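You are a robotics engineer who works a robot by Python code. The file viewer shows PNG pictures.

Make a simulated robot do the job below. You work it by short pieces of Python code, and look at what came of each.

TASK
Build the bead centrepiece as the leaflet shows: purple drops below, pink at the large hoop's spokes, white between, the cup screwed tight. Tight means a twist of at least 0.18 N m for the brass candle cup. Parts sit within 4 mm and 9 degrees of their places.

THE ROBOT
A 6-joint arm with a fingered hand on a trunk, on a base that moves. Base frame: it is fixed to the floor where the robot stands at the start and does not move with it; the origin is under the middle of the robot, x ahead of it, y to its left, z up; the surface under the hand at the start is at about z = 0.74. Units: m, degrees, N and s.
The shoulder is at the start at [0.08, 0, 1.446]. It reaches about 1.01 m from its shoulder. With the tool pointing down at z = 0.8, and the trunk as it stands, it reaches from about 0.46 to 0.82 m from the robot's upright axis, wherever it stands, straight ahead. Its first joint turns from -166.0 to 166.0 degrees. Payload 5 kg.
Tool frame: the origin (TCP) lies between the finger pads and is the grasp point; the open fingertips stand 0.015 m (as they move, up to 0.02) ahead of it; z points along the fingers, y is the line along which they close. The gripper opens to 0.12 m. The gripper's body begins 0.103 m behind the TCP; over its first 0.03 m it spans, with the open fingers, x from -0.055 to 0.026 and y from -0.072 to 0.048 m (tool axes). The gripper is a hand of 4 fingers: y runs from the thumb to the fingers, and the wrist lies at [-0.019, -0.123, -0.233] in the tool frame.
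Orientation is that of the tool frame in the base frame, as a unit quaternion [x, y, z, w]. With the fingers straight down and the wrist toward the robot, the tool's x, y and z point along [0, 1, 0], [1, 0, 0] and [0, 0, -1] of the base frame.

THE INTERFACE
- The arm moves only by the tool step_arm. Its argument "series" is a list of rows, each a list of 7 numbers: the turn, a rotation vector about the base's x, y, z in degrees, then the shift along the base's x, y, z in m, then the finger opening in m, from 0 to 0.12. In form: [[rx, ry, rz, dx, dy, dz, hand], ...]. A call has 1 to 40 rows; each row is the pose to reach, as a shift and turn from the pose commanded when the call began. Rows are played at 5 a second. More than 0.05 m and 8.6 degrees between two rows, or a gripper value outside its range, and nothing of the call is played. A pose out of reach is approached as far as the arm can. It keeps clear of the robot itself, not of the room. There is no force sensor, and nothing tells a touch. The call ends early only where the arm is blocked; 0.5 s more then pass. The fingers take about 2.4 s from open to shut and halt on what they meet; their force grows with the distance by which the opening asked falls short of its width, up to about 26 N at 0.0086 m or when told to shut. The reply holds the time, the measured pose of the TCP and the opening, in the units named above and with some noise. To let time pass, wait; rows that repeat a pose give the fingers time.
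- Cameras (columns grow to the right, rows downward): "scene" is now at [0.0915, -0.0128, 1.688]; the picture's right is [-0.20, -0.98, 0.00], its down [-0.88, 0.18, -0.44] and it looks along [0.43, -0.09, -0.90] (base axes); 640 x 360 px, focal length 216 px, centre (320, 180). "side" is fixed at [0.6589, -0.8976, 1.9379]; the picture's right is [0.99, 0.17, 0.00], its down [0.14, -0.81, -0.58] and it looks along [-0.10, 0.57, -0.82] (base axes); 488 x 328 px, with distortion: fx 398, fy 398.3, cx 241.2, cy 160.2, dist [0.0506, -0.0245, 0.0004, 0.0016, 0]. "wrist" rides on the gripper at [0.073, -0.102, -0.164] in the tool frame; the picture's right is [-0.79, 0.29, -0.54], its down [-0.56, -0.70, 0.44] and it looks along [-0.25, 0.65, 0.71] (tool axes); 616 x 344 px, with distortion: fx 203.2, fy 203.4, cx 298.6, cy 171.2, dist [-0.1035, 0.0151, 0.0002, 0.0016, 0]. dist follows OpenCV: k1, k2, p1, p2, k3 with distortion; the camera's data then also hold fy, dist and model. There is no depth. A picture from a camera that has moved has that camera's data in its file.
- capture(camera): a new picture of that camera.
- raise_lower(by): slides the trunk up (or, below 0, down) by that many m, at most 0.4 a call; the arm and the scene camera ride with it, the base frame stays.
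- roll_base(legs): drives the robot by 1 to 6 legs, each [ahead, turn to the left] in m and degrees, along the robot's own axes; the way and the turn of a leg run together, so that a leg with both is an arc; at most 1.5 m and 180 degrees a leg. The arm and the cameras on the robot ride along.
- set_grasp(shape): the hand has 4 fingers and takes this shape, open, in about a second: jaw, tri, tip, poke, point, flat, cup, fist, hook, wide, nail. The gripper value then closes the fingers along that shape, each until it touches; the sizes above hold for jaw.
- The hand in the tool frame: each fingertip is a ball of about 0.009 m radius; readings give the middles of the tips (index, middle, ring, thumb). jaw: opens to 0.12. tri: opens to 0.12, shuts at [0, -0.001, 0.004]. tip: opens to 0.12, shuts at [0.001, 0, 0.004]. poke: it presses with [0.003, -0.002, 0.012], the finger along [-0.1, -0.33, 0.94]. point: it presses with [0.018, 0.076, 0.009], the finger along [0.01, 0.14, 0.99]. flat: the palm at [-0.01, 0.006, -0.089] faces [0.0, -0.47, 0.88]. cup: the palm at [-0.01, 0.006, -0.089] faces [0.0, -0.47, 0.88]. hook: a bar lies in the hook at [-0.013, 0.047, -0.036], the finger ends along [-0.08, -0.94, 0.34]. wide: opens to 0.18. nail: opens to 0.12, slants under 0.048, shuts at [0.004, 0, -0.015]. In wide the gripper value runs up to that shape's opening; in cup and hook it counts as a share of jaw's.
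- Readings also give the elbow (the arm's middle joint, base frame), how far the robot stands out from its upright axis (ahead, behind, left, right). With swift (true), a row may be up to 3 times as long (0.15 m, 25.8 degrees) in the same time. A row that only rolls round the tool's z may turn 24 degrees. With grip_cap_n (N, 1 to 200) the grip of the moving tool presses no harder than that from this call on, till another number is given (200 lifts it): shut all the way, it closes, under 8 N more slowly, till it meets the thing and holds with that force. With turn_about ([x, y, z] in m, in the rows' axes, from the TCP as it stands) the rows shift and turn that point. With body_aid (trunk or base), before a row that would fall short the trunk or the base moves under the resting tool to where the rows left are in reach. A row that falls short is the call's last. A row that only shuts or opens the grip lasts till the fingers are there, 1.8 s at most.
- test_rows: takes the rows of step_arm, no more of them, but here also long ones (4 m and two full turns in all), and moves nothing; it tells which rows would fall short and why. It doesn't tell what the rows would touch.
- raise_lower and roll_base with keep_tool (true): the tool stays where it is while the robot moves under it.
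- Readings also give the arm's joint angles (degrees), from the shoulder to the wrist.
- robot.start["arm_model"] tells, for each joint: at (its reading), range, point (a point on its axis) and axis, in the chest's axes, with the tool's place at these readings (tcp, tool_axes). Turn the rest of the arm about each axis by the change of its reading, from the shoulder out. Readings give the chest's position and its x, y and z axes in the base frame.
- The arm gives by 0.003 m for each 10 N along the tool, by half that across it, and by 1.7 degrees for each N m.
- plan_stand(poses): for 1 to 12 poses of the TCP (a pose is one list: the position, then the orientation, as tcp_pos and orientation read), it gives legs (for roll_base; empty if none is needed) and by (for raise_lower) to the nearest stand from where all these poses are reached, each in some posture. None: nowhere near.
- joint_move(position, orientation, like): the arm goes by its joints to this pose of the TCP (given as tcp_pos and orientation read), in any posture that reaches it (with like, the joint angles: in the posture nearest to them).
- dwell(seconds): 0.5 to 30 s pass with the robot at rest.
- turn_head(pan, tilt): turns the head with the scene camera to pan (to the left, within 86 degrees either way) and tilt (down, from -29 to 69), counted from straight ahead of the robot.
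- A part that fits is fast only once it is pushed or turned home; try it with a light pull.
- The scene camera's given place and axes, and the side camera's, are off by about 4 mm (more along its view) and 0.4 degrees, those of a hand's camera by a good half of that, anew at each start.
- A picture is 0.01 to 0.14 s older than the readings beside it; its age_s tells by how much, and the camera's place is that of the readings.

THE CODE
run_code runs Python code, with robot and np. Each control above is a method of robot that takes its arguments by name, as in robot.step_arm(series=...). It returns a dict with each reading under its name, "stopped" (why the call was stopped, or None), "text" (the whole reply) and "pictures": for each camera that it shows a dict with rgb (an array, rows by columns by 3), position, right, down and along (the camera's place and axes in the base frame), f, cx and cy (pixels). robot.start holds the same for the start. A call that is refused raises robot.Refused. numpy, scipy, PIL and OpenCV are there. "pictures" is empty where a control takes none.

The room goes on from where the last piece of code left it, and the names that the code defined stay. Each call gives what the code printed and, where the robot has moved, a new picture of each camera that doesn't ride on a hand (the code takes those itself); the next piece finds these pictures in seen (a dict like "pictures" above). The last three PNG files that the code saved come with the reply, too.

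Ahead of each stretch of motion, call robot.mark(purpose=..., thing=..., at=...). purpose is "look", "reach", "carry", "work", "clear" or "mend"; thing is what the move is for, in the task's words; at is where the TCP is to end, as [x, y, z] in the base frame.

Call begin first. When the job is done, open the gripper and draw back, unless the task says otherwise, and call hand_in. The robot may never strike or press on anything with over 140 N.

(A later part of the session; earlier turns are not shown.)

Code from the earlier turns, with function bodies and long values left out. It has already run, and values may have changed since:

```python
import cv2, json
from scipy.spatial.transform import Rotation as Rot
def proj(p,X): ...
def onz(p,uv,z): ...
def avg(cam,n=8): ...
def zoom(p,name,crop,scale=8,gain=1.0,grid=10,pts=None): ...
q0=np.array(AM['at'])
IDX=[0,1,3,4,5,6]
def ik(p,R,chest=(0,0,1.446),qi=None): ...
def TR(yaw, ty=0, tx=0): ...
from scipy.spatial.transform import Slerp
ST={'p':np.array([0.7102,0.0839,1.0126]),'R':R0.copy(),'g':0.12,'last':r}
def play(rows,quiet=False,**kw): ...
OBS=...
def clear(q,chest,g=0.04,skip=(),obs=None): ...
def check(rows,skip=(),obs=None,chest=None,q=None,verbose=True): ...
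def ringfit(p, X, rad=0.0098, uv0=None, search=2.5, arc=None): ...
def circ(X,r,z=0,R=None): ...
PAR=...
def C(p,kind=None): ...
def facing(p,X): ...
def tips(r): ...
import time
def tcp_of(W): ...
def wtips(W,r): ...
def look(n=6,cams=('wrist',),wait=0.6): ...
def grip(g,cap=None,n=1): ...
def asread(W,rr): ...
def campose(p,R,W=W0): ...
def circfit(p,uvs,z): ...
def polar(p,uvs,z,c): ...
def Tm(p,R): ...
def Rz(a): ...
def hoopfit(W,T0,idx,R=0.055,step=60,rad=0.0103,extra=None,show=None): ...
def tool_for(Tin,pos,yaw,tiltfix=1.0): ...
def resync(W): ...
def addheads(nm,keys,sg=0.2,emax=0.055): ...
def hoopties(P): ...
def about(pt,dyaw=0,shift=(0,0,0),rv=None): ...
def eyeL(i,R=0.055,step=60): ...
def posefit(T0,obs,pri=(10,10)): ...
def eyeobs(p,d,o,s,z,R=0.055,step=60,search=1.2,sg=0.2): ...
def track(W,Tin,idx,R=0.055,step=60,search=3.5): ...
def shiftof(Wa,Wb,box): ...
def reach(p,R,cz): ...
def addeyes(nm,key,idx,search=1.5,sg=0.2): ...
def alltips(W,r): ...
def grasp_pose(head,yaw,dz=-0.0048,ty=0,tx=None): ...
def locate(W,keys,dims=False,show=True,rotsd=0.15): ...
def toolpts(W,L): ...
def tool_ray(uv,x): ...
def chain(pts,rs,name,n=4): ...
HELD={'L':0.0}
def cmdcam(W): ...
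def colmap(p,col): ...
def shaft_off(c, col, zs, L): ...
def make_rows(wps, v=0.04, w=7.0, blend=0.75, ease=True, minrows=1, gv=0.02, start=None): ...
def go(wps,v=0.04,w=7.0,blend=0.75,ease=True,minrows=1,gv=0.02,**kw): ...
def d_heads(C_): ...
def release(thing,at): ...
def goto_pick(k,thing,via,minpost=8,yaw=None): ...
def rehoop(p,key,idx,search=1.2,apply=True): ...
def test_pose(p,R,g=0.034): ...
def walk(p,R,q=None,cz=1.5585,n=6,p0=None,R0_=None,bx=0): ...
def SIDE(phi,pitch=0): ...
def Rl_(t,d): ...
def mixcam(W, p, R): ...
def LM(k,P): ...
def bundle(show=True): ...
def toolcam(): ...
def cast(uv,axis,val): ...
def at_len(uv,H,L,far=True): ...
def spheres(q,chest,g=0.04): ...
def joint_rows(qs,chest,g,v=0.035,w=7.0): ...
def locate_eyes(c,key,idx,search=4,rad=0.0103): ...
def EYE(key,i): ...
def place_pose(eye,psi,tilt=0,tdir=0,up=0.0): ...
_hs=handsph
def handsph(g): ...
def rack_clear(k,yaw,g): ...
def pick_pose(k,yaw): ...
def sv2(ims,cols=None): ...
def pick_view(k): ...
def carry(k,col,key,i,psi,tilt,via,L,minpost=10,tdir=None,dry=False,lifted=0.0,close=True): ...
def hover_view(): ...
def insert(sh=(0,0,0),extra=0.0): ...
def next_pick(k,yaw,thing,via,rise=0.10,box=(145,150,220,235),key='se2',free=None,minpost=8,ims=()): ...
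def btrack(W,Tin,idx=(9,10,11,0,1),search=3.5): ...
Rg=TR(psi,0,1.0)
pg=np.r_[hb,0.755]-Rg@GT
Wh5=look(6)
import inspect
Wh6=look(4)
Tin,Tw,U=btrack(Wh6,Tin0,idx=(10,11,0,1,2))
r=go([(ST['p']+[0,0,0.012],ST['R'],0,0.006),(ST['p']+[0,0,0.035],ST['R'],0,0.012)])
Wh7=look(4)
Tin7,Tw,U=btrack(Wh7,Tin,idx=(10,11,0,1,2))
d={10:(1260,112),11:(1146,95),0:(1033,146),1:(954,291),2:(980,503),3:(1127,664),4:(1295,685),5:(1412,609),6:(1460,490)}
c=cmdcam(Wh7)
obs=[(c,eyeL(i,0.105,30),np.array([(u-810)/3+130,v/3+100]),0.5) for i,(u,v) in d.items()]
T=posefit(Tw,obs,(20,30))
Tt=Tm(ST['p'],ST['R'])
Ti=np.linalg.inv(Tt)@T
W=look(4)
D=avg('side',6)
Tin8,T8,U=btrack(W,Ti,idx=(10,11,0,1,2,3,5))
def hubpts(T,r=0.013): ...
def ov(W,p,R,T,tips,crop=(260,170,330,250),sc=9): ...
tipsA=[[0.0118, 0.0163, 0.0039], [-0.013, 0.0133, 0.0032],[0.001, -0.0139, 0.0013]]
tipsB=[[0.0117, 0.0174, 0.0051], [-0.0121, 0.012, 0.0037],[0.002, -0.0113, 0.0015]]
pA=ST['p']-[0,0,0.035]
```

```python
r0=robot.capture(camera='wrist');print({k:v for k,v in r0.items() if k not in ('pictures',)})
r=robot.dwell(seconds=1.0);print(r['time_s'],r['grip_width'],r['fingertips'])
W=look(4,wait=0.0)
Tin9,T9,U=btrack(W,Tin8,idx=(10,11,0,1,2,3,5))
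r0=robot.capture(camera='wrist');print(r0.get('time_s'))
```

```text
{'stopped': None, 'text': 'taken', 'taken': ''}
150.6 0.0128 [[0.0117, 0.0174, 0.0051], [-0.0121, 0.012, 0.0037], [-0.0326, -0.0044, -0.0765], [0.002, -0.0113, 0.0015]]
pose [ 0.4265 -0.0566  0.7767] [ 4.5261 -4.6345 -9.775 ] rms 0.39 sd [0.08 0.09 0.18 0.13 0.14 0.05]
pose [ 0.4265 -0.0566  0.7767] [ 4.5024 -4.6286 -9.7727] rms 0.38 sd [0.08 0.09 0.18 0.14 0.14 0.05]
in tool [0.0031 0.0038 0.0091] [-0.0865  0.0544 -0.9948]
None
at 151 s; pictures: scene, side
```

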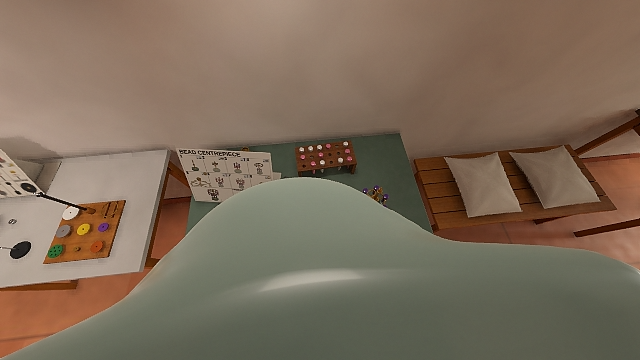

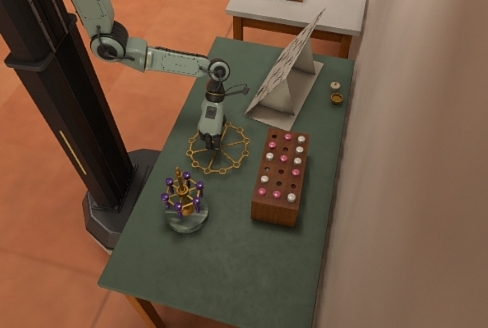

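```python
Tin=Tin9
POST=np.array(PAR['post'])
YB=1.24
pF,RF=tool_for(Tin,np.r_[POST,0.983],YB)
pH,RH=tool_for(Tin,np.r_[POST,1.022],YB)
p0=ST['p'].copy();R0_=ST['R'].copy()
sl=Slerp([0,1],Rot.from_matrix([R0_,RH]))
dxy=np.r_[pH[:2]-p0[:2],0]
wps=[(p0+[0,0,0.10],sl(0.3).as_matrix(),0,0.025),(np.r_[(p0+dxy*0.28)[:2],pH[2]+0.022],sl(0.7).as_matrix(),0,0.03),(np.r_[(p0+dxy*0.9)[:2],pH[2]+0.022],RH,0,0.03),(pH+[0,0,0.010],RH,0,0.014),(pH,RH,0,0.008)]
rows=make_rows(wps,blend=1.5,start=0);HELD['L']=0
e,b=check(rows)
# hoop clearance to post / small hoop along the way
a=np.linspace(0,2*np.pi,36,endpoint=False);HP=np.vstack([np.c_[rr*np.cos(a),rr*np.sin(a),0*a-0.002] for rr in (0.013,0.04,0.07,0.095,0.117)])
for l in rows:
    T=Tm(ST['p']+l[3:6],Rot.from_rotvec(l[:3],degrees=True).as_matrix()@ST['R'])@Tin;X=HP@T[:3,:3].T+T[:3,3]
    print(T[:3,3].round(3),{k:int(OBS[k](X).min()*1000) for k in ('post','hoop1','leaflet','rack','heads')})
print(robot.test_rows(series=rows)['text'])
```

```text
rows 21 ik 0.0 {'post': (34, 'indextip', 20), 'rack': (126, 'cam', 0), 'wall': (342, 'cam', 0), 'leaflet': (91, 'cam', 0), 'table': (69, 'indextip', 0), 'heads': (145, 'index', 1), 'hoop1': (140, 'index', 1), 'base': (160, 'index', 0)} qmin [ -12.   -7.   81.  -43. -113.   41.] qmax [ 33.  -3. 127. -33. -89. 110.]
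[ 0.427 -0.057  0.785] {'post': 143, 'hoop1': 131, 'leaflet': 87, 'rack': 55, 'heads': 137}
[ 0.426 -0.057  0.807] {'post': 143, 'hoop1': 114, 'leaflet': 89, 'rack': 55, 'heads': 120}
[ 0.426 -0.057  0.831] {'post': 143, 'hoop1': 98, 'leaflet': 92, 'rack': 55, 'heads': 104}
[ 0.426 -0.058  0.856] {'post': 142, 'hoop1': 86, 'leaflet': 97, 'rack': 55, 'heads': 91}
[ 0.425 -0.062  0.881] {'post': 138, 'hoop1': 76, 'leaflet': 105, 'rack': 57, 'heads': 80}
[ 0.424 -0.07   0.907] {'post': 130, 'hoop1': 70, 'leaflet': 118, 'rack': 68, 'heads': 71}
[ 0.422 -0.082  0.933] {'post': 118, 'hoop1': 70, 'leaflet': 134, 'rack': 86, 'heads': 66}
[ 0.419 -0.094  0.96 ] {'post': 105, 'hoop1': 82, 'leaflet': 151, 'rack': 107, 'heads': 74}
[ 0.417 -0.105  0.987] {'post': 91, 'hoop1': 102, 'leaflet': 167, 'rack': 130, 'heads': 91}
[ 0.415 -0.117  1.013] {'post': 81, 'hoop1': 125, 'leaflet': 183, 'rack': 154, 'heads': 113}
[ 0.412 -0.134  1.032] {'post': 68, 'hoop1': 143, 'leaflet': 202, 'rack': 171, 'heads': 130}
[ 0.408 -0.156  1.042] {'post': 50, 'hoop1': 153, 'leaflet': 223, 'rack': 182, 'heads': 141}
[ 0.403 -0.184  1.044] {'post': 30, 'hoop1': 156, 'leaflet': 247, 'rack': 185, 'heads': 143}
[ 0.397 -0.212  1.044] {'post': 25, 'hoop1': 157, 'leaflet': 273, 'rack': 186, 'heads': 144}
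[ 0.392 -0.241  1.044] {'post': 27, 'hoop1': 157, 'leaflet': 299, 'rack': 187, 'heads': 145}
[ 0.387 -0.269  1.044] {'post': 27, 'hoop1': 158, 'leaflet': 325, 'rack': 188, 'heads': 145}
[ 0.383 -0.292  1.042] {'post': 26, 'hoop1': 156, 'leaflet': 346, 'rack': 188, 'heads': 144}
[ 0.38  -0.308  1.037] {'post': 20, 'hoop1': 152, 'leaflet': 359, 'rack': 185, 'heads': 139}
[ 0.378 -0.318  1.031] {'post': 16, 'hoop1': 146, 'leaflet': 368, 'rack': 181, 'heads': 133}
[ 0.378 -0.319  1.025] {'post': 11, 'hoop1': 139, 'leaflet': 368, 'rack': 176, 'heads': 126}
[ 0.378 -0.319  1.022] {'post': 10, 'hoop1': 137, 'leaflet': 368, 'rack': 173, 'heads': 124}
every row is in reach
fingertips at the last pose, as now bent (base frame): [[0.387, -0.331, 1.035], [0.363, -0.328, 1.038], [0.347, -0.308, 1.119], [0.375, -0.304, 1.037]]
at 151 s; pictures: scene, side
```

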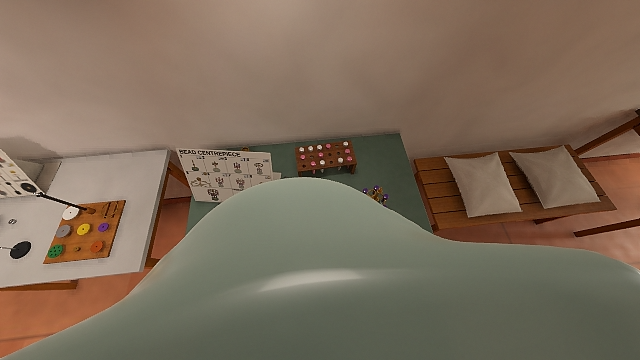

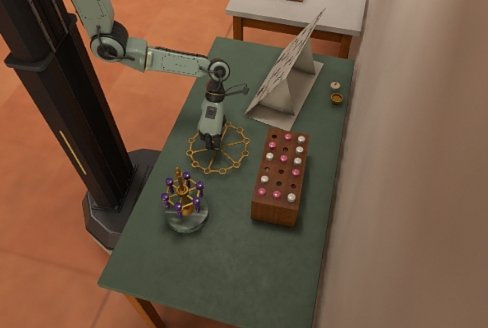

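```python
robot.mark(purpose='carry',thing='large hoop',at=np.round(pF,4).tolist())
r=play(rows);print(r['fingertips'])
Wh10,Dh10=look(6,('wrist','side'))
Tin10,T10,U=btrack(Wh10,Tin,idx=(10,11,0,1,2,3,5))
c=cmdcam(Wh10);cd=C(Dh10)
postpts=np.vstack([circ(np.r_[POST,0.981],0.0102)[::2],circ(np.r_[POST,1.012],0.0035)[::4],circ(np.r_[POST,0.874],0.0102)[::2]]+[circ(LM(('se2',j),PAR)+[0,0,0.009],0.0117)[::3] for j in range(6)])
hp=np.vstack([circ(eyeL(i,0.105,30),0.0103)[::3] for i in range(12)])@T10[:3,:3].T+T10[:3,3]
sv2([zoom(Wh10,None,(130,100,400,344),3.4,1.5,20,np.r_[U,proj(c,postpts)]),zoom(Dh10,None,(130,120,230,220),8.3,1.5,10,proj(cd,np.r_[postpts,hp]))])
```

```text
t 155.1 n 21 p [ 0.3747 -0.3157  1.0388] err mm [-0.2 -0.4 -1.8] rot [ 0.16 -0.1  -0.  ] w 0.0111 tips [0.0114, 0.0156, 0.0054] [0.0022, -0.0118, 0.002] chest 1.5577 q [32.8, -3.5, 0.0, 120.2, -33.1, -91.9, 41.4]
[[0.0114, 0.0156, 0.0054], [-0.0124, 0.0105, 0.0028], [-0.0323, -0.0047, -0.0776], [0.0022, -0.0118, 0.002]]
pose [ 0.3774 -0.3185  1.0221] [ 2.3577 -2.64   -0.6147] rms 2.42 sd [0.08 0.1  0.18 0.13 0.12 0.05]
pose [ 0.3778 -0.318   1.0224] [ 3.0915 -3.0746 -0.8886] rms 1.45 sd [0.08 0.1  0.18 0.13 0.12 0.05]
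in tool [0.0028 0.0029 0.0087] [-0.1452  0.1016 -0.9842]
at 155 s; pictures: scene, side, p19.png
```

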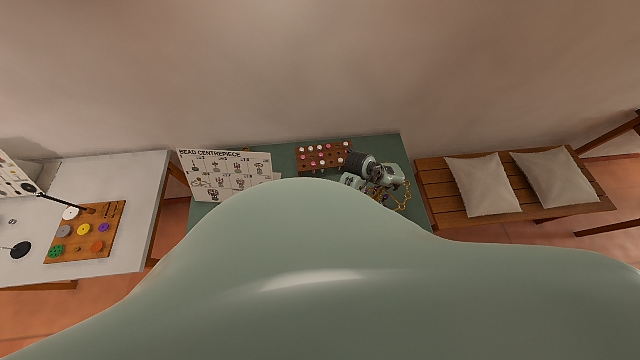

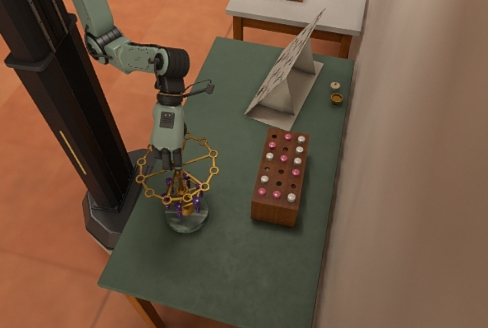

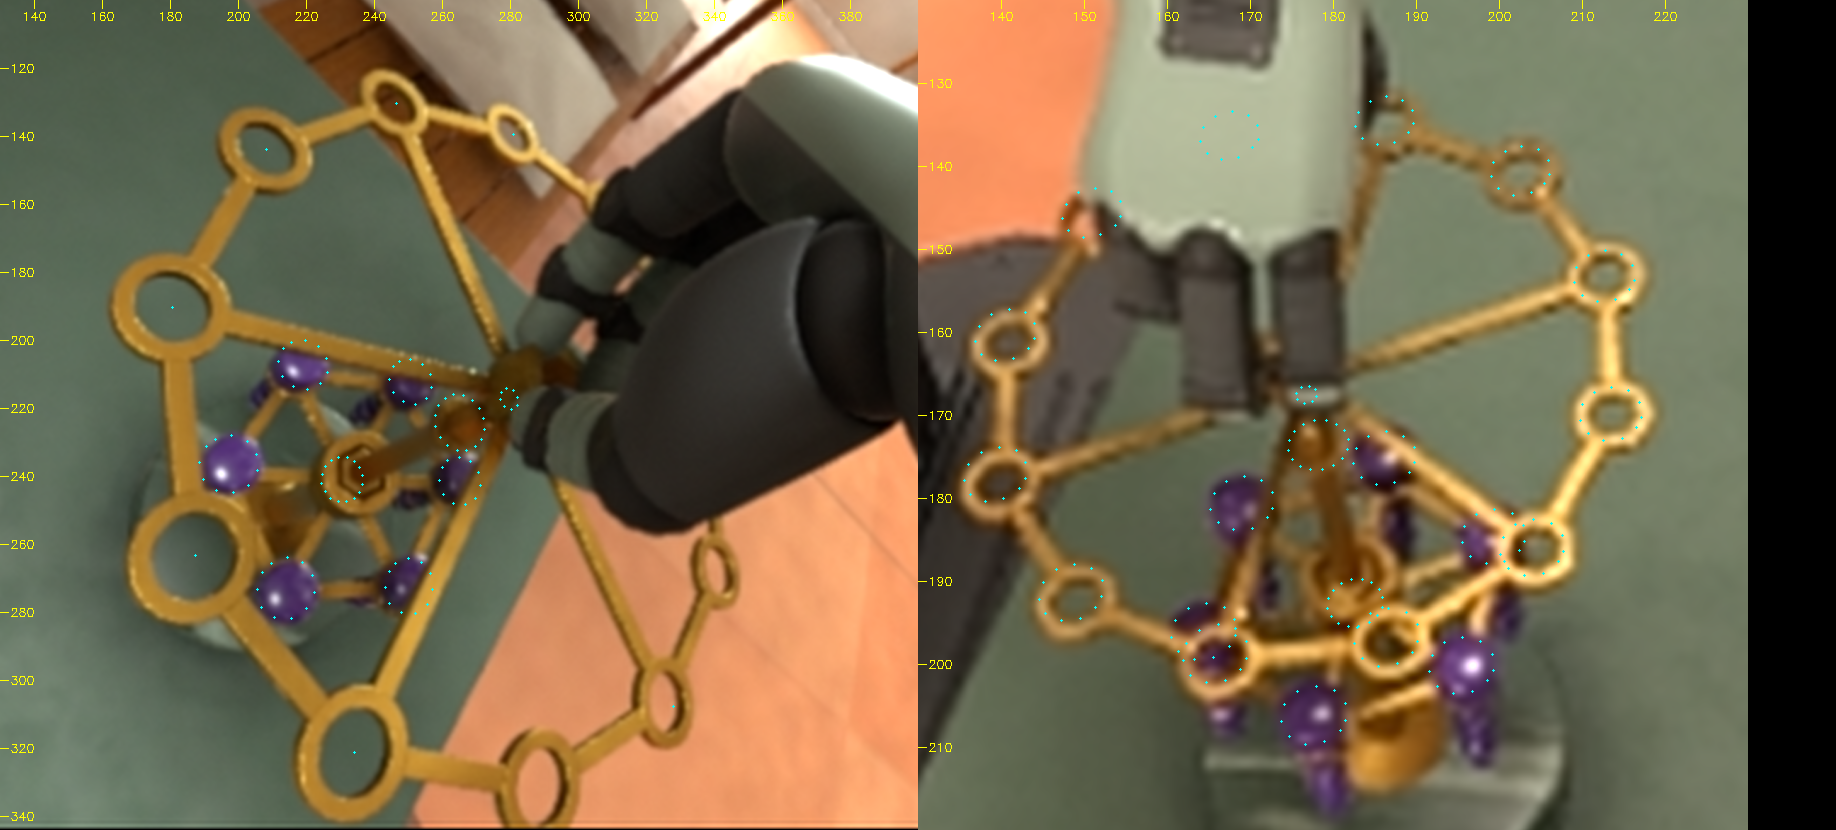

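```python
dw={10:(512,134),11:(394,101),0:(266,149),1:(171,307),2:(191,556),3:(353,753),4:(540,786),5:(663,700),6:(714,570)}
dd={1:(1605,274),0:(1612,412),11:(1534,548),10:(1390,641),9:(1217,661),8:(1075,601),7:(1001,484),6:(1009,341),2:(1523,172)}
ow=[(c,eyeL(i,0.105,30),np.array([u/3.4+130,v/3.4+100]),0.5) for i,(u,v) in dw.items()]
od=[(cd,eyeL(i,0.105,30),np.array([(u-918)/8.3+130,v/8.3+120]),0.2) for i,(u,v) in dd.items()]
Ta=posefit(T10,ow,(20,30));Tb=posefit(T10,od,(20,30));Tc=posefit(T10,ow+od,(20,30))
for (cc,l,u,s) in ow+od: print((proj(cc,Tc[:3,:3]@l+Tc[:3,3])[0]-u).round(2),end=' ')
Tt=Tm(ST['p'],ST['R'])
Tin10,T10,U=btrack(Wh10,np.linalg.inv(Tt)@Ta,idx=(11,0,1,2,3),search=1.5)
od2=[(cd,eyeL(i,0.105,30),ringfit(cd,Tb[:3,:3]@eyeL(i,0.105,30)+Tb[:3,3],0.0103,None,0.8),0.15) for i in (2,1,0,11,8,7,6)]
Tb2=posefit(Tb,od2,(20,30))
# where the camera truly is, from the purple heads
```

```text
pose [ 0.3783 -0.318   1.0207] [ 3.1414 -4.5242 -0.5197] rms 0.56 sd [0.2  0.2  0.36 0.28 0.23 0.11]
pose [ 0.3793 -0.3201  1.0233] [ 3.7044 -4.6738 -0.9716] rms 0.65 sd [0.63 1.23 1.96 0.38 0.33 0.17]
pose [ 0.3783 -0.3182  1.0203] [ 3.4338 -4.3382 -0.6701] rms 0.81 sd [0.13 0.14 0.23 0.2  0.15 0.08]
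[-0.38  0.13] [-0.31  0.78] [-0.24 -0.19] [ 0.07 -0.37] [ 0.65 -0.31] [-0.15 -0.61] [-0.32 -0.16] [-0.04  0.31] [0.32 0.32] [-0.07  0.15] [-0.04  0.08] [ 0.03 -0.08] [-0.05 -0.21] [ 0.29 -0.29] [ 0.11 -0.17] [-0.09 -0.17] [0.01 0.32] [-0.32 -0.13] pose [ 0.3778 -0.3183  1.0216] [ 2.8583 -3.5793 -0.7388] rms 0.83 sd [0.11 0.13 0.6  0.24 0.42 0.08]
pose [ 0.3778 -0.3183  1.0216] [ 2.8348 -3.5735 -0.7302] rms 0.84 sd [0.11 0.13 0.6  0.24 0.42 0.08]
in tool [0.0029 0.0031 0.0096] [-0.1532  0.0963 -0.9835]
pose [ 0.3782 -0.3181  1.02  ] [ 3.8523 -4.132  -0.6975] rms 0.45 sd [0.5  1.01 1.59 0.34 0.31 0.18]
at 155 s; pictures: none, as the robot has not moved
```

```python
Tc=posefit(Tc,ow+od2,(20,30))
Tin=np.linalg.inv(Tm(ST['p'],ST['R']))@Tc
P=lambda z:tool_for(Tin,np.r_[POST,z],YB)
pF,RF=P(0.9835)
wps=[(P(1.017)[0],RF,0,0.005),(P(1.003)[0],RF,0,0.007),(P(0.9835)[0],RF,0,0.005)]
rows=make_rows(wps,w=2.5,blend=0.5,start=0);e,b=check(rows)
t=robot.test_rows(series=rows);print(t['text']);assert 'every row' in t['text']
robot.mark(purpose='carry',thing='large hoop',at=np.round(pF,4).tolist())
r=play(rows);print(r['fingertips'])
Wh11,Dh11=look(6,('wrist','side'))
c=cmdcam(Wh11);cd=C(Dh11);T11=Tm(ST['p'],ST['R'])@Tin
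hp=np.vstack([circ(eyeL(i,0.105,30),0.0103)[::3] for i in range(12)])@T11[:3,:3].T+T11[:3,3]
sv2([zoom(Wh11,None,(130,100,400,344),3.4,1.5,20,proj(c,hp)),zoom(Dh11,None,(130,120,230,220),8.3,1.5,10,proj(cd,hp))])
od2=[(cd,eyeL(i,0.105,30),ringfit(cd,T11[:3,:3]@eyeL(i,0.105,30)+T11[:3,3],0.0103,None,1.5),0.15) for i in (2,1,0,11,8,7,6)]
Tb2=posefit(T11,od2,(20,30))
```

```text
pose [ 0.3783 -0.3182  1.0203] [ 3.378  -4.2905 -0.6351] rms 0.69 sd [0.12 0.13 0.22 0.2  0.13 0.08]
rows 10 ik 0.0 {'post': (2, 'indextip', 9), 'rack': (244, 'indextip', 9), 'wall': (369, 'cam', 3), 'leaflet': (330, 'cam', 9), 'table': (269, 'thumbtip', 9), 'heads': (115, 'thumbtip', 9), 'hoop1': (126, 'thumbtip', 9), 'base': (244, 'thumbtip', 9)} qmin [ 30.  -5. 114. -38. -92.  41.] qmax [ 32.  -4. 120. -34. -87.  44.]
every row is in reach
fingertips at the last pose, as now bent (base frame): [[0.388, -0.33, 0.998], [0.363, -0.327, 1.004], [0.354, -0.304, 1.085], [0.375, -0.303, 1.0]]
t 157.4 n 10 p [ 0.3742 -0.3166  1.0034] err mm [-1.3 -1.2 -0.4] rot [-0.17  0.21 -0.11] w 0.0107 tips [0.0119, 0.0146, 0.0044] [0.0013, -0.0121, 0.0012] chest 1.5577 q [29.5, -4.7, 0.0, 113.6, -38.8, -86.9, 44.2]
[[0.0119, 0.0146, 0.0044], [-0.0124, 0.0105, 0.0028], [-0.0323, -0.0047, -0.0776], [0.0013, -0.0121, 0.0012]]
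pose [ 0.3772 -0.3179  0.9826] [ 2.4543 -2.4276  2.3274] rms 0.62 sd [0.5  1.01 1.64 0.36 0.34 0.18]
at 157 s; pictures: scene, side, p20.png
```

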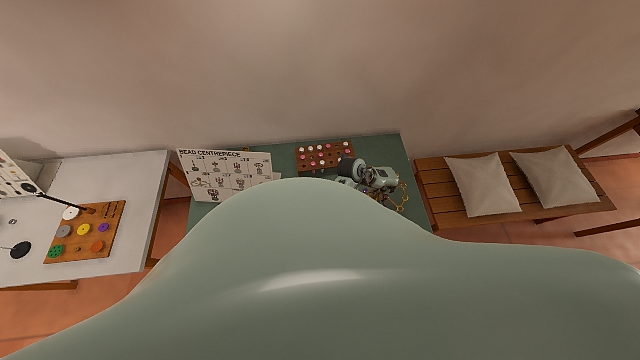

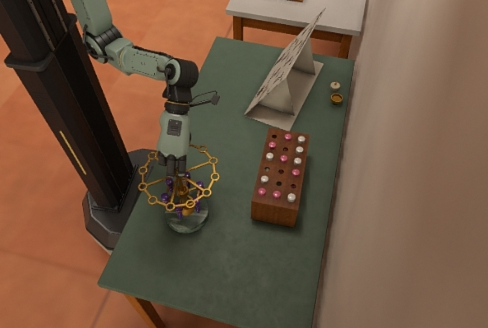

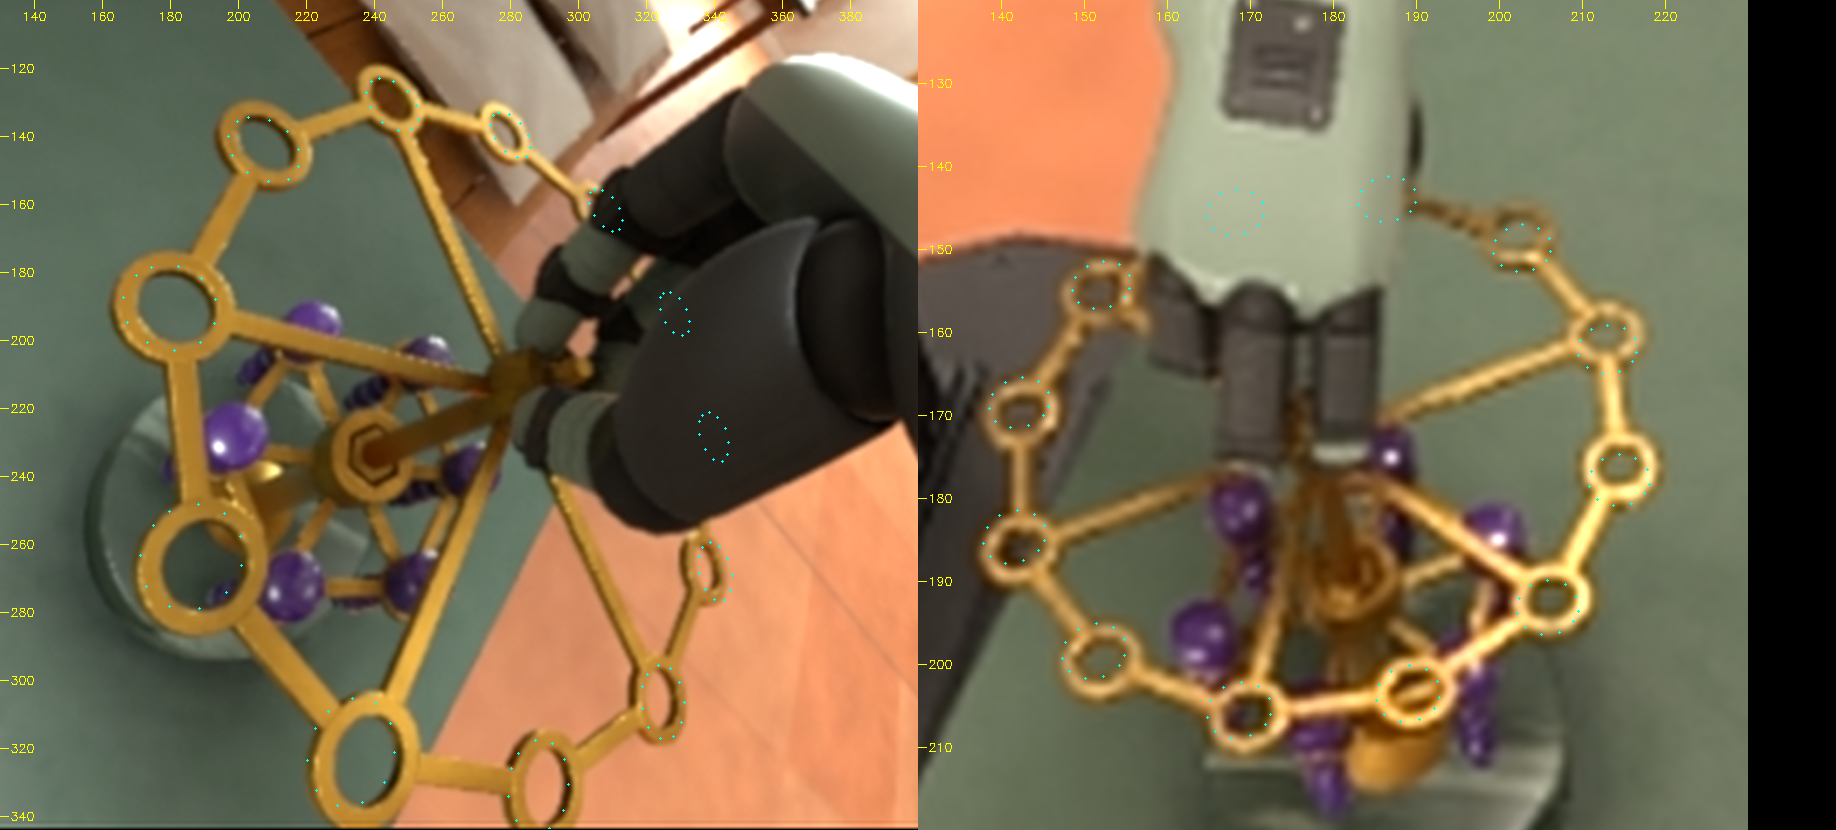

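```python
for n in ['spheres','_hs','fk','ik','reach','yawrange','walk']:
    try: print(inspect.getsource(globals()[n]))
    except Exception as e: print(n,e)
print(robot.start['arm_model'])
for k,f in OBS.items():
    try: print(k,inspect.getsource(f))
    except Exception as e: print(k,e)
print(ST['last']['text'])
D=avg('side',12);sv2([zoom(D,None,(315,65,365,125),14,1.4,10),zoom(D,None,(230,0,380,150),5.6,1.3,10)])
```

```text
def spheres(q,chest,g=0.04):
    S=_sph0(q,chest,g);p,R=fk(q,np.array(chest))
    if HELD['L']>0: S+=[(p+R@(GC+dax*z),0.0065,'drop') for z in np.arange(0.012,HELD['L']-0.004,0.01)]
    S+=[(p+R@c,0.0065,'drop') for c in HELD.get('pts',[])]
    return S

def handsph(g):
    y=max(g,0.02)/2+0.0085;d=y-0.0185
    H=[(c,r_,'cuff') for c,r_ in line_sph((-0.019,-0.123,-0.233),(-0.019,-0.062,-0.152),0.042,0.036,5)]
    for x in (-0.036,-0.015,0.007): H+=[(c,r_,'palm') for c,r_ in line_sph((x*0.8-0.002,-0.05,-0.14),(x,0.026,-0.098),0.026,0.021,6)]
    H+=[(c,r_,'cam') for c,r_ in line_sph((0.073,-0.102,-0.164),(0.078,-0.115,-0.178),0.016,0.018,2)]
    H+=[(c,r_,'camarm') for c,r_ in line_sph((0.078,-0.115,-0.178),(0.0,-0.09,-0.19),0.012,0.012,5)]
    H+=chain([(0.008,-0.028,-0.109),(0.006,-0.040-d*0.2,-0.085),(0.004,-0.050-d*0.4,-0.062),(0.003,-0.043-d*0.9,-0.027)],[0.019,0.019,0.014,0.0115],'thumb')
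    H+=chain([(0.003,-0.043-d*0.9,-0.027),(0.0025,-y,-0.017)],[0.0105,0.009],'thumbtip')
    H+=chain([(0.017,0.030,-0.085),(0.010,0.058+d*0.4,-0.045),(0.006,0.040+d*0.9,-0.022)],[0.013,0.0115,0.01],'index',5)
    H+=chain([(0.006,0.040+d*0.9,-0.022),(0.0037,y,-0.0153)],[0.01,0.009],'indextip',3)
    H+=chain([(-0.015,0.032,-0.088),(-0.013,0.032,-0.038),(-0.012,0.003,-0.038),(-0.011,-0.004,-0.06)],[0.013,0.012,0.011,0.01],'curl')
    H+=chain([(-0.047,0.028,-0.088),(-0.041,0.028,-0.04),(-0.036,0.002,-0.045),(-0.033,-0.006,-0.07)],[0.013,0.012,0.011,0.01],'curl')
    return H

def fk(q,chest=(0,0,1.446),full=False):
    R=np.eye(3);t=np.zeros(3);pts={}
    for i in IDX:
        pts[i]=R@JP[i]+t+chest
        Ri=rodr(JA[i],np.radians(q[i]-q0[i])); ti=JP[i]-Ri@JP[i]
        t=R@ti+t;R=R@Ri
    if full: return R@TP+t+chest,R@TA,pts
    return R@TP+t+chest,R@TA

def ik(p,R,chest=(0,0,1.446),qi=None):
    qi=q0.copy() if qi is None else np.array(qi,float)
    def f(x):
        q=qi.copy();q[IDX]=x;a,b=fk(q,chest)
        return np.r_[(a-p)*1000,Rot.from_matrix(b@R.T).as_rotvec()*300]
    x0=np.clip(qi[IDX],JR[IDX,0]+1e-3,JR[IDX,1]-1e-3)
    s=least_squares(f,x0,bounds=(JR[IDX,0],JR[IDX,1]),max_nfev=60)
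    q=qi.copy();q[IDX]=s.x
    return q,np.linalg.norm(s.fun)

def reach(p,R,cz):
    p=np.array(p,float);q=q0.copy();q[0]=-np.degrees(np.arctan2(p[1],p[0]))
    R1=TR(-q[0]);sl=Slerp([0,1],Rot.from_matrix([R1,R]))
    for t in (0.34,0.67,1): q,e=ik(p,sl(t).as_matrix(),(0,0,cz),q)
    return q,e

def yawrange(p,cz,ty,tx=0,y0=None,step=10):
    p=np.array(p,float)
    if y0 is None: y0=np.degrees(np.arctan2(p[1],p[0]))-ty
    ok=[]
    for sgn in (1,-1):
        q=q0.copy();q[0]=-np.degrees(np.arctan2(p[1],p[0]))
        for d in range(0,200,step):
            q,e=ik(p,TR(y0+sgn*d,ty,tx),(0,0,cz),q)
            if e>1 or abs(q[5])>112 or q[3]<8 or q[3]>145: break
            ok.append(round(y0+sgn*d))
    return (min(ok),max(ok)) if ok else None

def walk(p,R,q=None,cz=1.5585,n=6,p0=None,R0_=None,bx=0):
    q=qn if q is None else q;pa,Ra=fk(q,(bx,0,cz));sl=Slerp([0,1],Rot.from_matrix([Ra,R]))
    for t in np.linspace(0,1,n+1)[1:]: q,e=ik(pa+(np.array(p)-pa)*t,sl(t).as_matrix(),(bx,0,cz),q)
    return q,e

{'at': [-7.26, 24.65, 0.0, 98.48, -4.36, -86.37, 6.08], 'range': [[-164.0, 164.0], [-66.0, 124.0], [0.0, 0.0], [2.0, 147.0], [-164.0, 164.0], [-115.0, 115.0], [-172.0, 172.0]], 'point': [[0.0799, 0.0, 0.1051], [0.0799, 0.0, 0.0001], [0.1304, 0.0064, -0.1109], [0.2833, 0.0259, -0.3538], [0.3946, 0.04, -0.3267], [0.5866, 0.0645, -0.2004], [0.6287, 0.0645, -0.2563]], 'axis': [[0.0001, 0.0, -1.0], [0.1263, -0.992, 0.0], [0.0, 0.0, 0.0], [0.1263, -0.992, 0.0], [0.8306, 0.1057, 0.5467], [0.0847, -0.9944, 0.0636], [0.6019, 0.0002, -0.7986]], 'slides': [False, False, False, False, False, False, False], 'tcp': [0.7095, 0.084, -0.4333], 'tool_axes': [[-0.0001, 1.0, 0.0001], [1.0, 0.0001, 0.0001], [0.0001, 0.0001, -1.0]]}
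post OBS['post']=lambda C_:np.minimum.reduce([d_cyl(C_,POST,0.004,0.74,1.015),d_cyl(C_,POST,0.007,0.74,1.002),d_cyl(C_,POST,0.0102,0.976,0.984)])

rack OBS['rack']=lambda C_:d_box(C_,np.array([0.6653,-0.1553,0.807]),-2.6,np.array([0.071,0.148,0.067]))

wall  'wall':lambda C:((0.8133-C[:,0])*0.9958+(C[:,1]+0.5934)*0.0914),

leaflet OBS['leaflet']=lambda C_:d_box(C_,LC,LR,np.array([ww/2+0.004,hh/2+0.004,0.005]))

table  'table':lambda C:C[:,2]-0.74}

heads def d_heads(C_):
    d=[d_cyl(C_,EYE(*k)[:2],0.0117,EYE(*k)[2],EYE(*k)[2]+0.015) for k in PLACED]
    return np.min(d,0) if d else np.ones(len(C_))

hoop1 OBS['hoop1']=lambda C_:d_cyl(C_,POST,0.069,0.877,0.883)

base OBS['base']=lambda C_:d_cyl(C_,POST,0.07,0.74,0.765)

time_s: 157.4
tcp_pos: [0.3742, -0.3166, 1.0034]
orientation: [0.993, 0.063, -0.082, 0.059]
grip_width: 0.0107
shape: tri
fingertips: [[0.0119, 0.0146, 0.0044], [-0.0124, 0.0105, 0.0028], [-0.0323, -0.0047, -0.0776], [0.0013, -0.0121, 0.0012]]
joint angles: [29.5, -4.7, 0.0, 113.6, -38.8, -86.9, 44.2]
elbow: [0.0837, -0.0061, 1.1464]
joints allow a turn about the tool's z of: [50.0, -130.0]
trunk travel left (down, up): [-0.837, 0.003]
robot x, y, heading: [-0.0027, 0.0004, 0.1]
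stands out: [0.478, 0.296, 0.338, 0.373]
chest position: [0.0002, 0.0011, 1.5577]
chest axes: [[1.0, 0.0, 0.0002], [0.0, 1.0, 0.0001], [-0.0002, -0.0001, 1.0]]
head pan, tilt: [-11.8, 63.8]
at 157 s; pictures: p21.png
```

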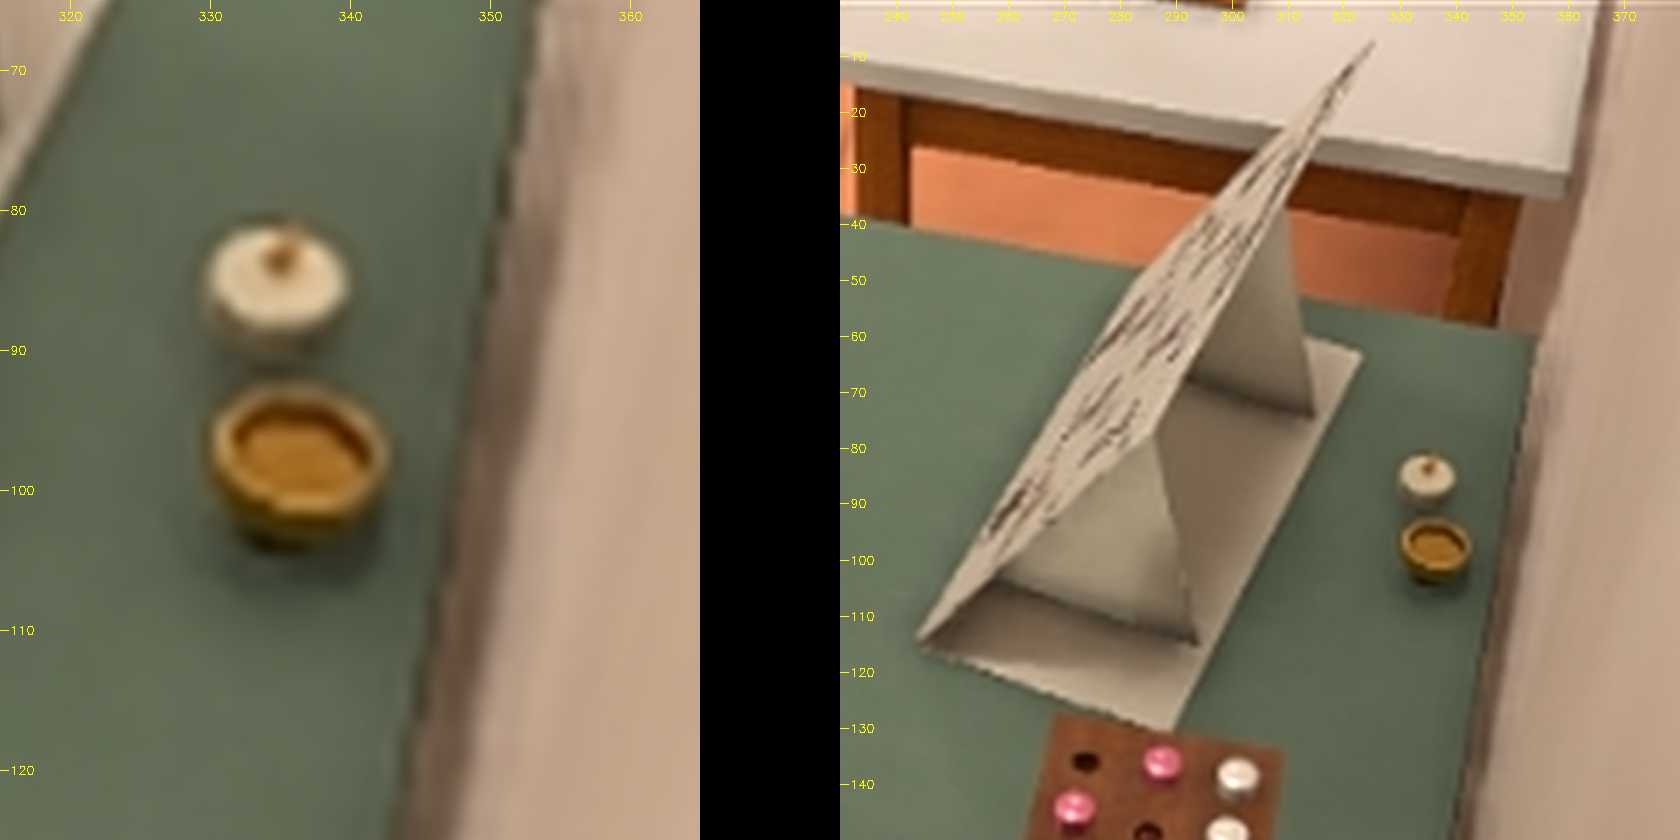

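```python
sv2([zoom(D,None,(0,0,488,328),3.6,1.7,20)])
S=avg('scene',4);sv2([zoom(S,None,(0,100,640,300),3,1.4,20)])
```

```text
at 157 s; pictures: p22.png, p23.png
```

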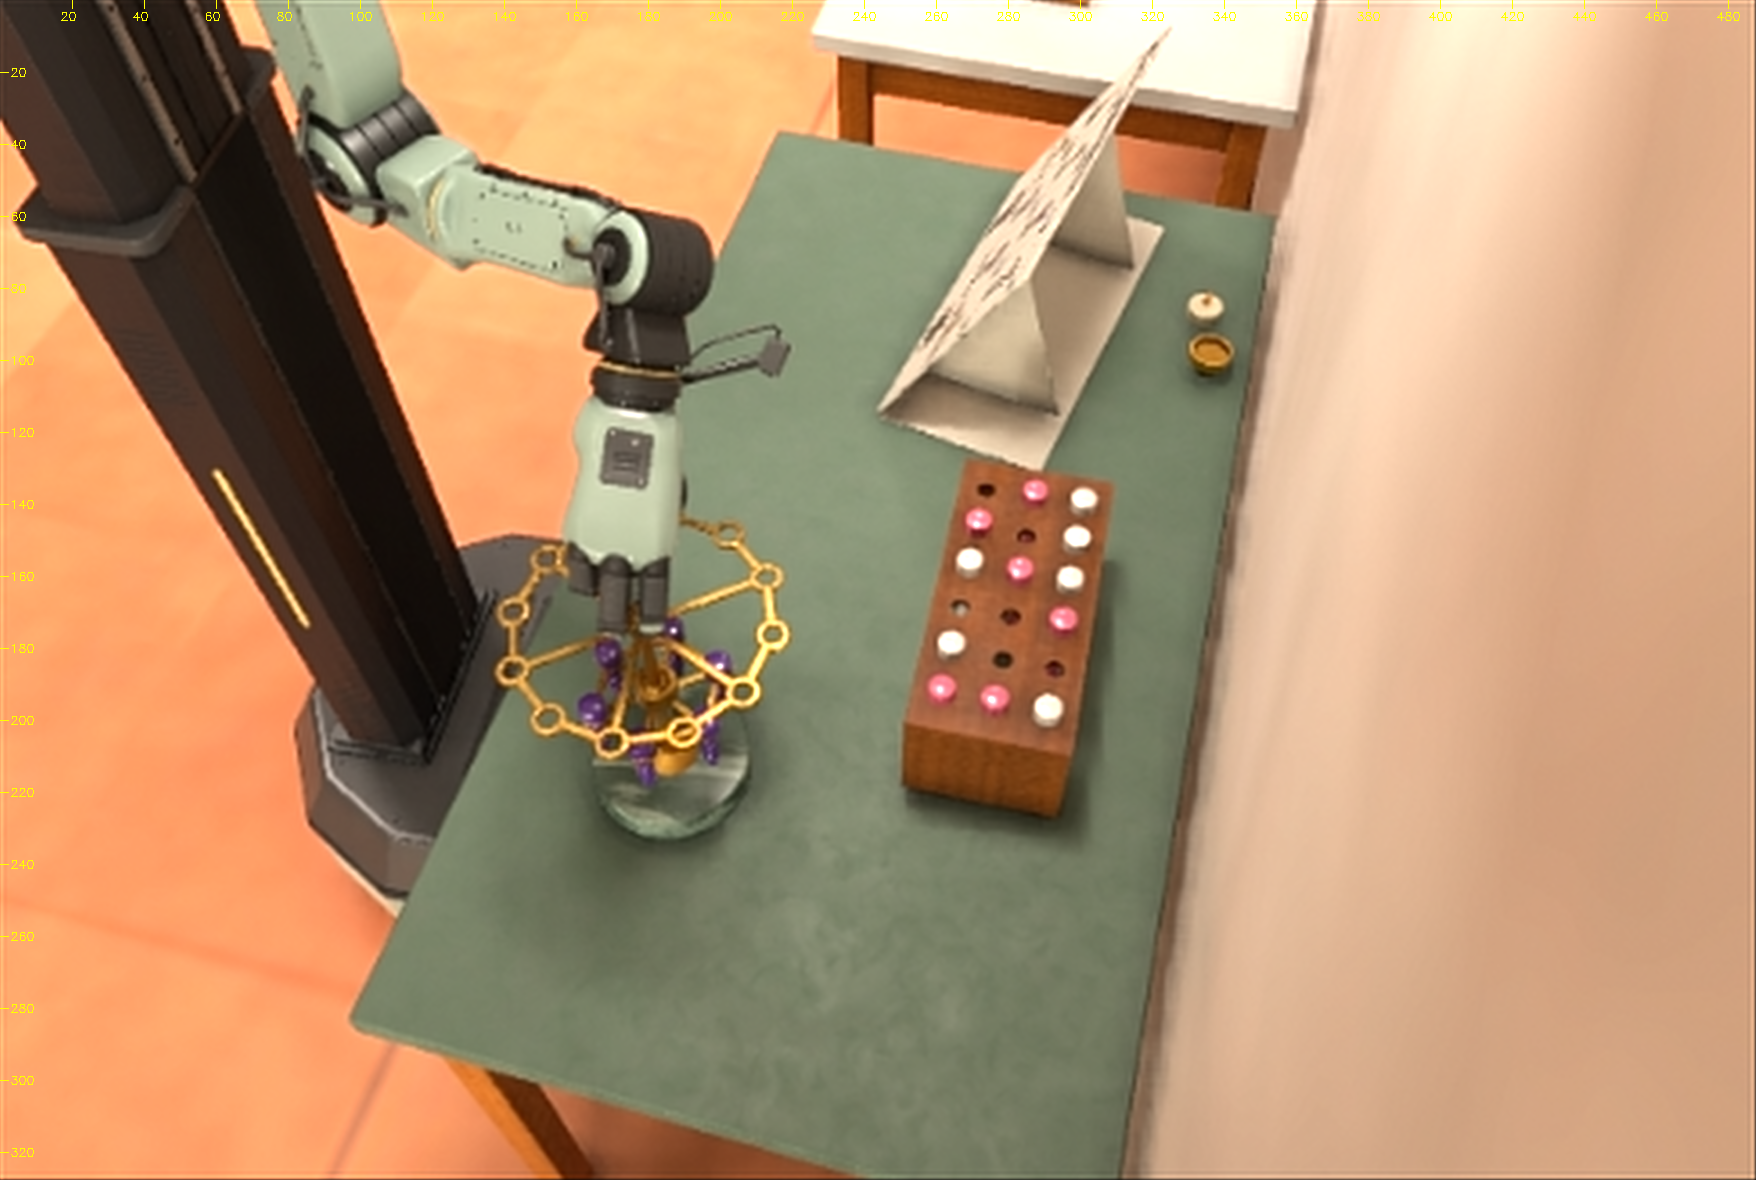

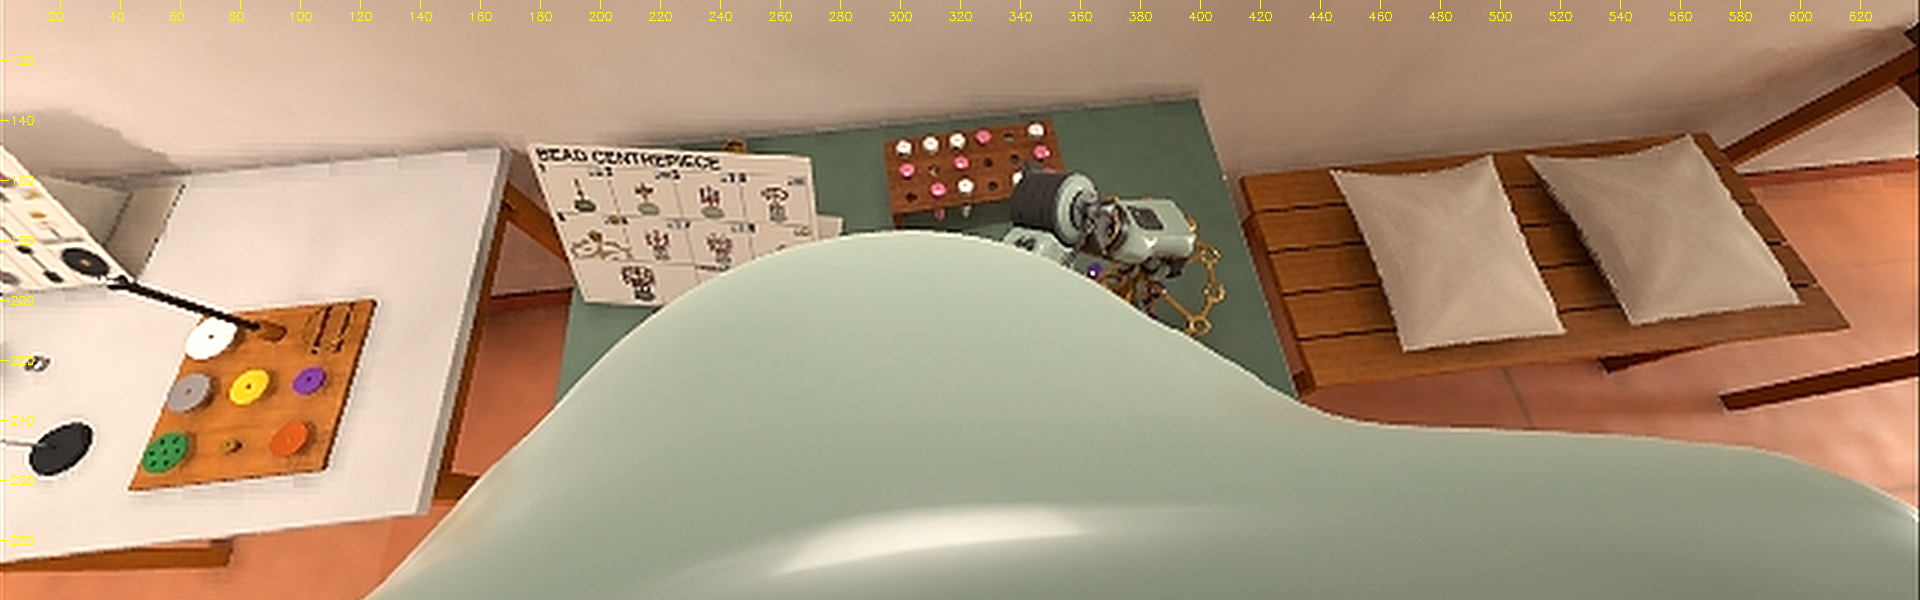

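```python
cd=C(D);cs=C(S)
print('wall foot',onz(cs,np.array([[495,302],[545,296],[1745,181],[1905,170]])/3+[0,100],0.0).round(3))
print('table front',onz(cd,np.array([[779,131],[351,1019]])/3.6,0.741).round(3),'back',onz(cd,np.array([[1275,215],[1121,1175]])/3.6,0.741).round(3))
for z in (0.15,0.2,0.25,0.3): print('col foot',z,onz(cd,np.array([[422,742],[478,605]])/3.6,z).round(3))
for z in (0.9,1.0,1.1): print('col collar',z,onz(cd,np.array([[193,185],[243,118]])/3.6,z).round(3))
print(onz(cd,np.array([[448,1052],[575,1175]])/3.6,0.4))
```

```text
wall foot [[ 1.008  1.197 -0.   ]
 [ 0.998  1.054  0.   ]
 [ 0.634 -2.707  0.   ]
 [ 0.567 -3.246  0.   ]]
table front [[ 0.286  0.591  0.741]
 [ 0.172 -0.591  0.741]] back [[ 0.915  0.538  0.741]
 [ 0.809 -0.604  0.741]]
col foot 0.15 [[-0.117 -0.056  0.15 ]
 [-0.115  0.177  0.15 ]]
col foot 0.2 [[-0.095 -0.08   0.2  ]
 [-0.093  0.147  0.2  ]]
col foot 0.25 [[-0.073 -0.104  0.25 ]
 [-0.071  0.117  0.25 ]]
col foot 0.3 [[-0.052 -0.127  0.3  ]
 [-0.05   0.087  0.3  ]]
col collar 0.9 [[-0.262  0.191  0.9  ]
 [-0.256  0.306  0.9  ]]
col collar 1.0 [[-0.173  0.086  1.   ]
 [-0.167  0.189  1.   ]]
col collar 1.1 [[-0.084 -0.02   1.1  ]
 [-0.079  0.073  1.1  ]]
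[[ 0.1469 -0.5196  0.4   ]
 [ 0.3134 -0.6141  0.4   ]]
at 157 s; pictures: none, as the robot has not moved
```

```python
_nailsph=handsph
def trisph(g):
    y=max(g,0.02)/2+0.009;d=y-0.0185
    H=[h for h in _hs(g) if h[2] in ('cuff','palm','cam','camarm')]
    H+=chain([(0.008,-0.028,-0.109),(0.005,-0.045-d*0.2,-0.08),(0.003,-0.050-d*0.45,-0.05),(0.001,-y-0.011,-0.021)],[0.018,0.018,0.013,0.011],'thumb')
    H+=chain([(0.001,-y-0.011,-0.021),(0.0,-y,0.002)],[0.0105,0.009],'thumbtip')
    for x0,x1 in ((0.017,0.012),(-0.015,-0.012)):
        H+=chain([(x0,0.030,-0.085),((x0+x1)/2,0.042+d*0.45,-0.042),(x1,y+0.009,-0.018)],[0.013,0.0115,0.01],'index',5)
        H+=chain([(x1,y+0.009,-0.018),(x1,y,0.0045)],[0.01,0.009],'indextip',3)
    H+=chain([(-0.047,0.028,-0.088),(-0.041,0.028,-0.04),(-0.036,0.002,-0.045),(-0.033,-0.006,-0.07)],[0.013,0.012,0.011,0.01],'curl')
    return H
handsph=trisph
OBS['wall']=lambda C_:((0.905-C_[:,0])*0.9954+(C_[:,1]-0.27)*0.096)
def ikS(p,R,S3,q=None):
    # arm posture with the shoulder's axis at S3
    ch=(S3[0]-0.08,S3[1],S3[2]);p=np.array(p,float)
    if q is not None: return ik(p,R,ch,q)+(ch,)
    q=q0.copy();q[0]=-np.degrees(np.arctan2(p[1]-S3[1],p[0]-S3[0]))
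    sl=Slerp([0,1],Rot.from_matrix([TR(-q[0]),R]))
    for t in (0.34,0.67,1): q,e=ik(p,sl(t).as_matrix(),ch,q)
    return q,e,ch
import itertools
OB2={k:OBS[k] for k in ('wall','leaflet','rack')}
t0=time.time()
for sx,sy in [(0.2,0),(0.25,0),(0.2,0.1),(0.25,0.1),(0.2,0.2),(0.25,0.2),(0.28,0.1)]:
    out=[]
    for P_ in ((0.8435,0.2705,0.765),(0.8366,0.3511,0.768)):
        best=(-99,)
        for yaw,ty in itertools.product((45,60,75,90),(0,-8)):
            R=TR(yaw,ty,0);w=np.array(P_)+R@[-0.019,-0.123,-0.233];h=np.hypot(w[0]-sx,w[1]-sy)
            if h>0.72: continue
            cz=min(1.557,w[2]+np.sqrt(0.735**2-h*h))
            q,e,ch=ikS(P_,R,(sx,sy,cz))
            if e>1: continue
            cl=clear(q,ch,0.06,obs=OB2);m=min(cl['leaflet'][0],cl['wall'][0]+12)
            if m>best[0]: best=(m,yaw,ty,round(cz,3),cl['leaflet'],cl['wall'],q[IDX].round().tolist())
        out.append(best)
    print((sx,sy));print('   ',out[0]);print('   ',out[1])
print(time.time()-t0)
print(TR(0,10,0)@[0,0,-1],TR(0,0,10)@[0,0,-1])
```

```text
(0.2, 0)
    (-18, 45, 0, np.float64(1.43), (-18, 'fore'), (-6, 'curl'), [-17.0, 38.0, 35.0, 25.0, -43.0, -42.0])
    (-26, 45, 0, np.float64(1.401), (-26, 'fore'), (9, 'curl'), [-24.0, 41.0, 35.0, 19.0, -43.0, -31.0])
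(0.25, 0)
    (0, 60, 0, np.float64(1.462), (0, 'fore'), (-6, 'curl'), [-16.0, 35.0, 35.0, 35.0, -47.0, -63.0])
    (-9, 75, -8, np.float64(1.439), (-9, 'fore'), (24, 'curl'), [-24.0, 37.0, 35.0, 33.0, -48.0, -71.0])
(0.2, 0.1)
    (-14, 45, 0, np.float64(1.457), (-14, 'fore'), (-6, 'curl'), [-7.0, 35.0, 35.0, 32.0, -45.0, -56.0])
    (-18, 75, -8, np.float64(1.416), (-18, 'fore'), (24, 'curl'), [-13.0, 40.0, 35.0, 36.0, -55.0, -81.0])
(0.25, 0.1)
    (2, 75, -8, np.float64(1.484), (2, 'fore'), (10, 'curl'), [-6.0, 33.0, 35.0, 40.0, -54.0, -92.0])
    (-3, 75, 0, np.float64(1.443), (-3, 'fore'), (12, 'curl'), [-13.0, 37.0, 35.0, 38.0, -59.0, -79.0])
(0.2, 0.2)
    (-15, 45, 0, np.float64(1.461), (-15, 'fore'), (-6, 'curl'), [3.0, 35.0, 35.0, 36.0, -50.0, -67.0])
    (-16, 60, 0, np.float64(1.436), (-16, 'fore'), (8, 'curl'), [-3.0, 38.0, 35.0, 37.0, -57.0, -73.0])
(0.25, 0.2)
    (0, 60, 0, np.float64(1.485), (0, 'fore'), (-6, 'curl'), [5.0, 32.0, 35.0, 40.0, -57.0, -84.0])
    (-1, 90, -8, np.float64(1.461), (-1, 'fore'), (21, 'wrist'), [-3.0, 35.0, 35.0, 40.0, -67.0, -105.0])
(0.28, 0.1)
    (14, 90, -8, np.float64(1.484), (14, 'fore'), (7, 'wrist'), [-5.0, 33.0, 35.0, 41.0, -63.0, -105.0])
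    (8, 90, -8, np.float64(1.48), (8, 'fore'), (21, 'wrist'), [-13.0, 33.0, 35.0, 41.0, -59.0, -98.0])
9.075932741165161
[ 0.     -0.1736  0.9848] [0.1736 0.     0.9848]
at 157 s; pictures: none, as the robot has not moved
```

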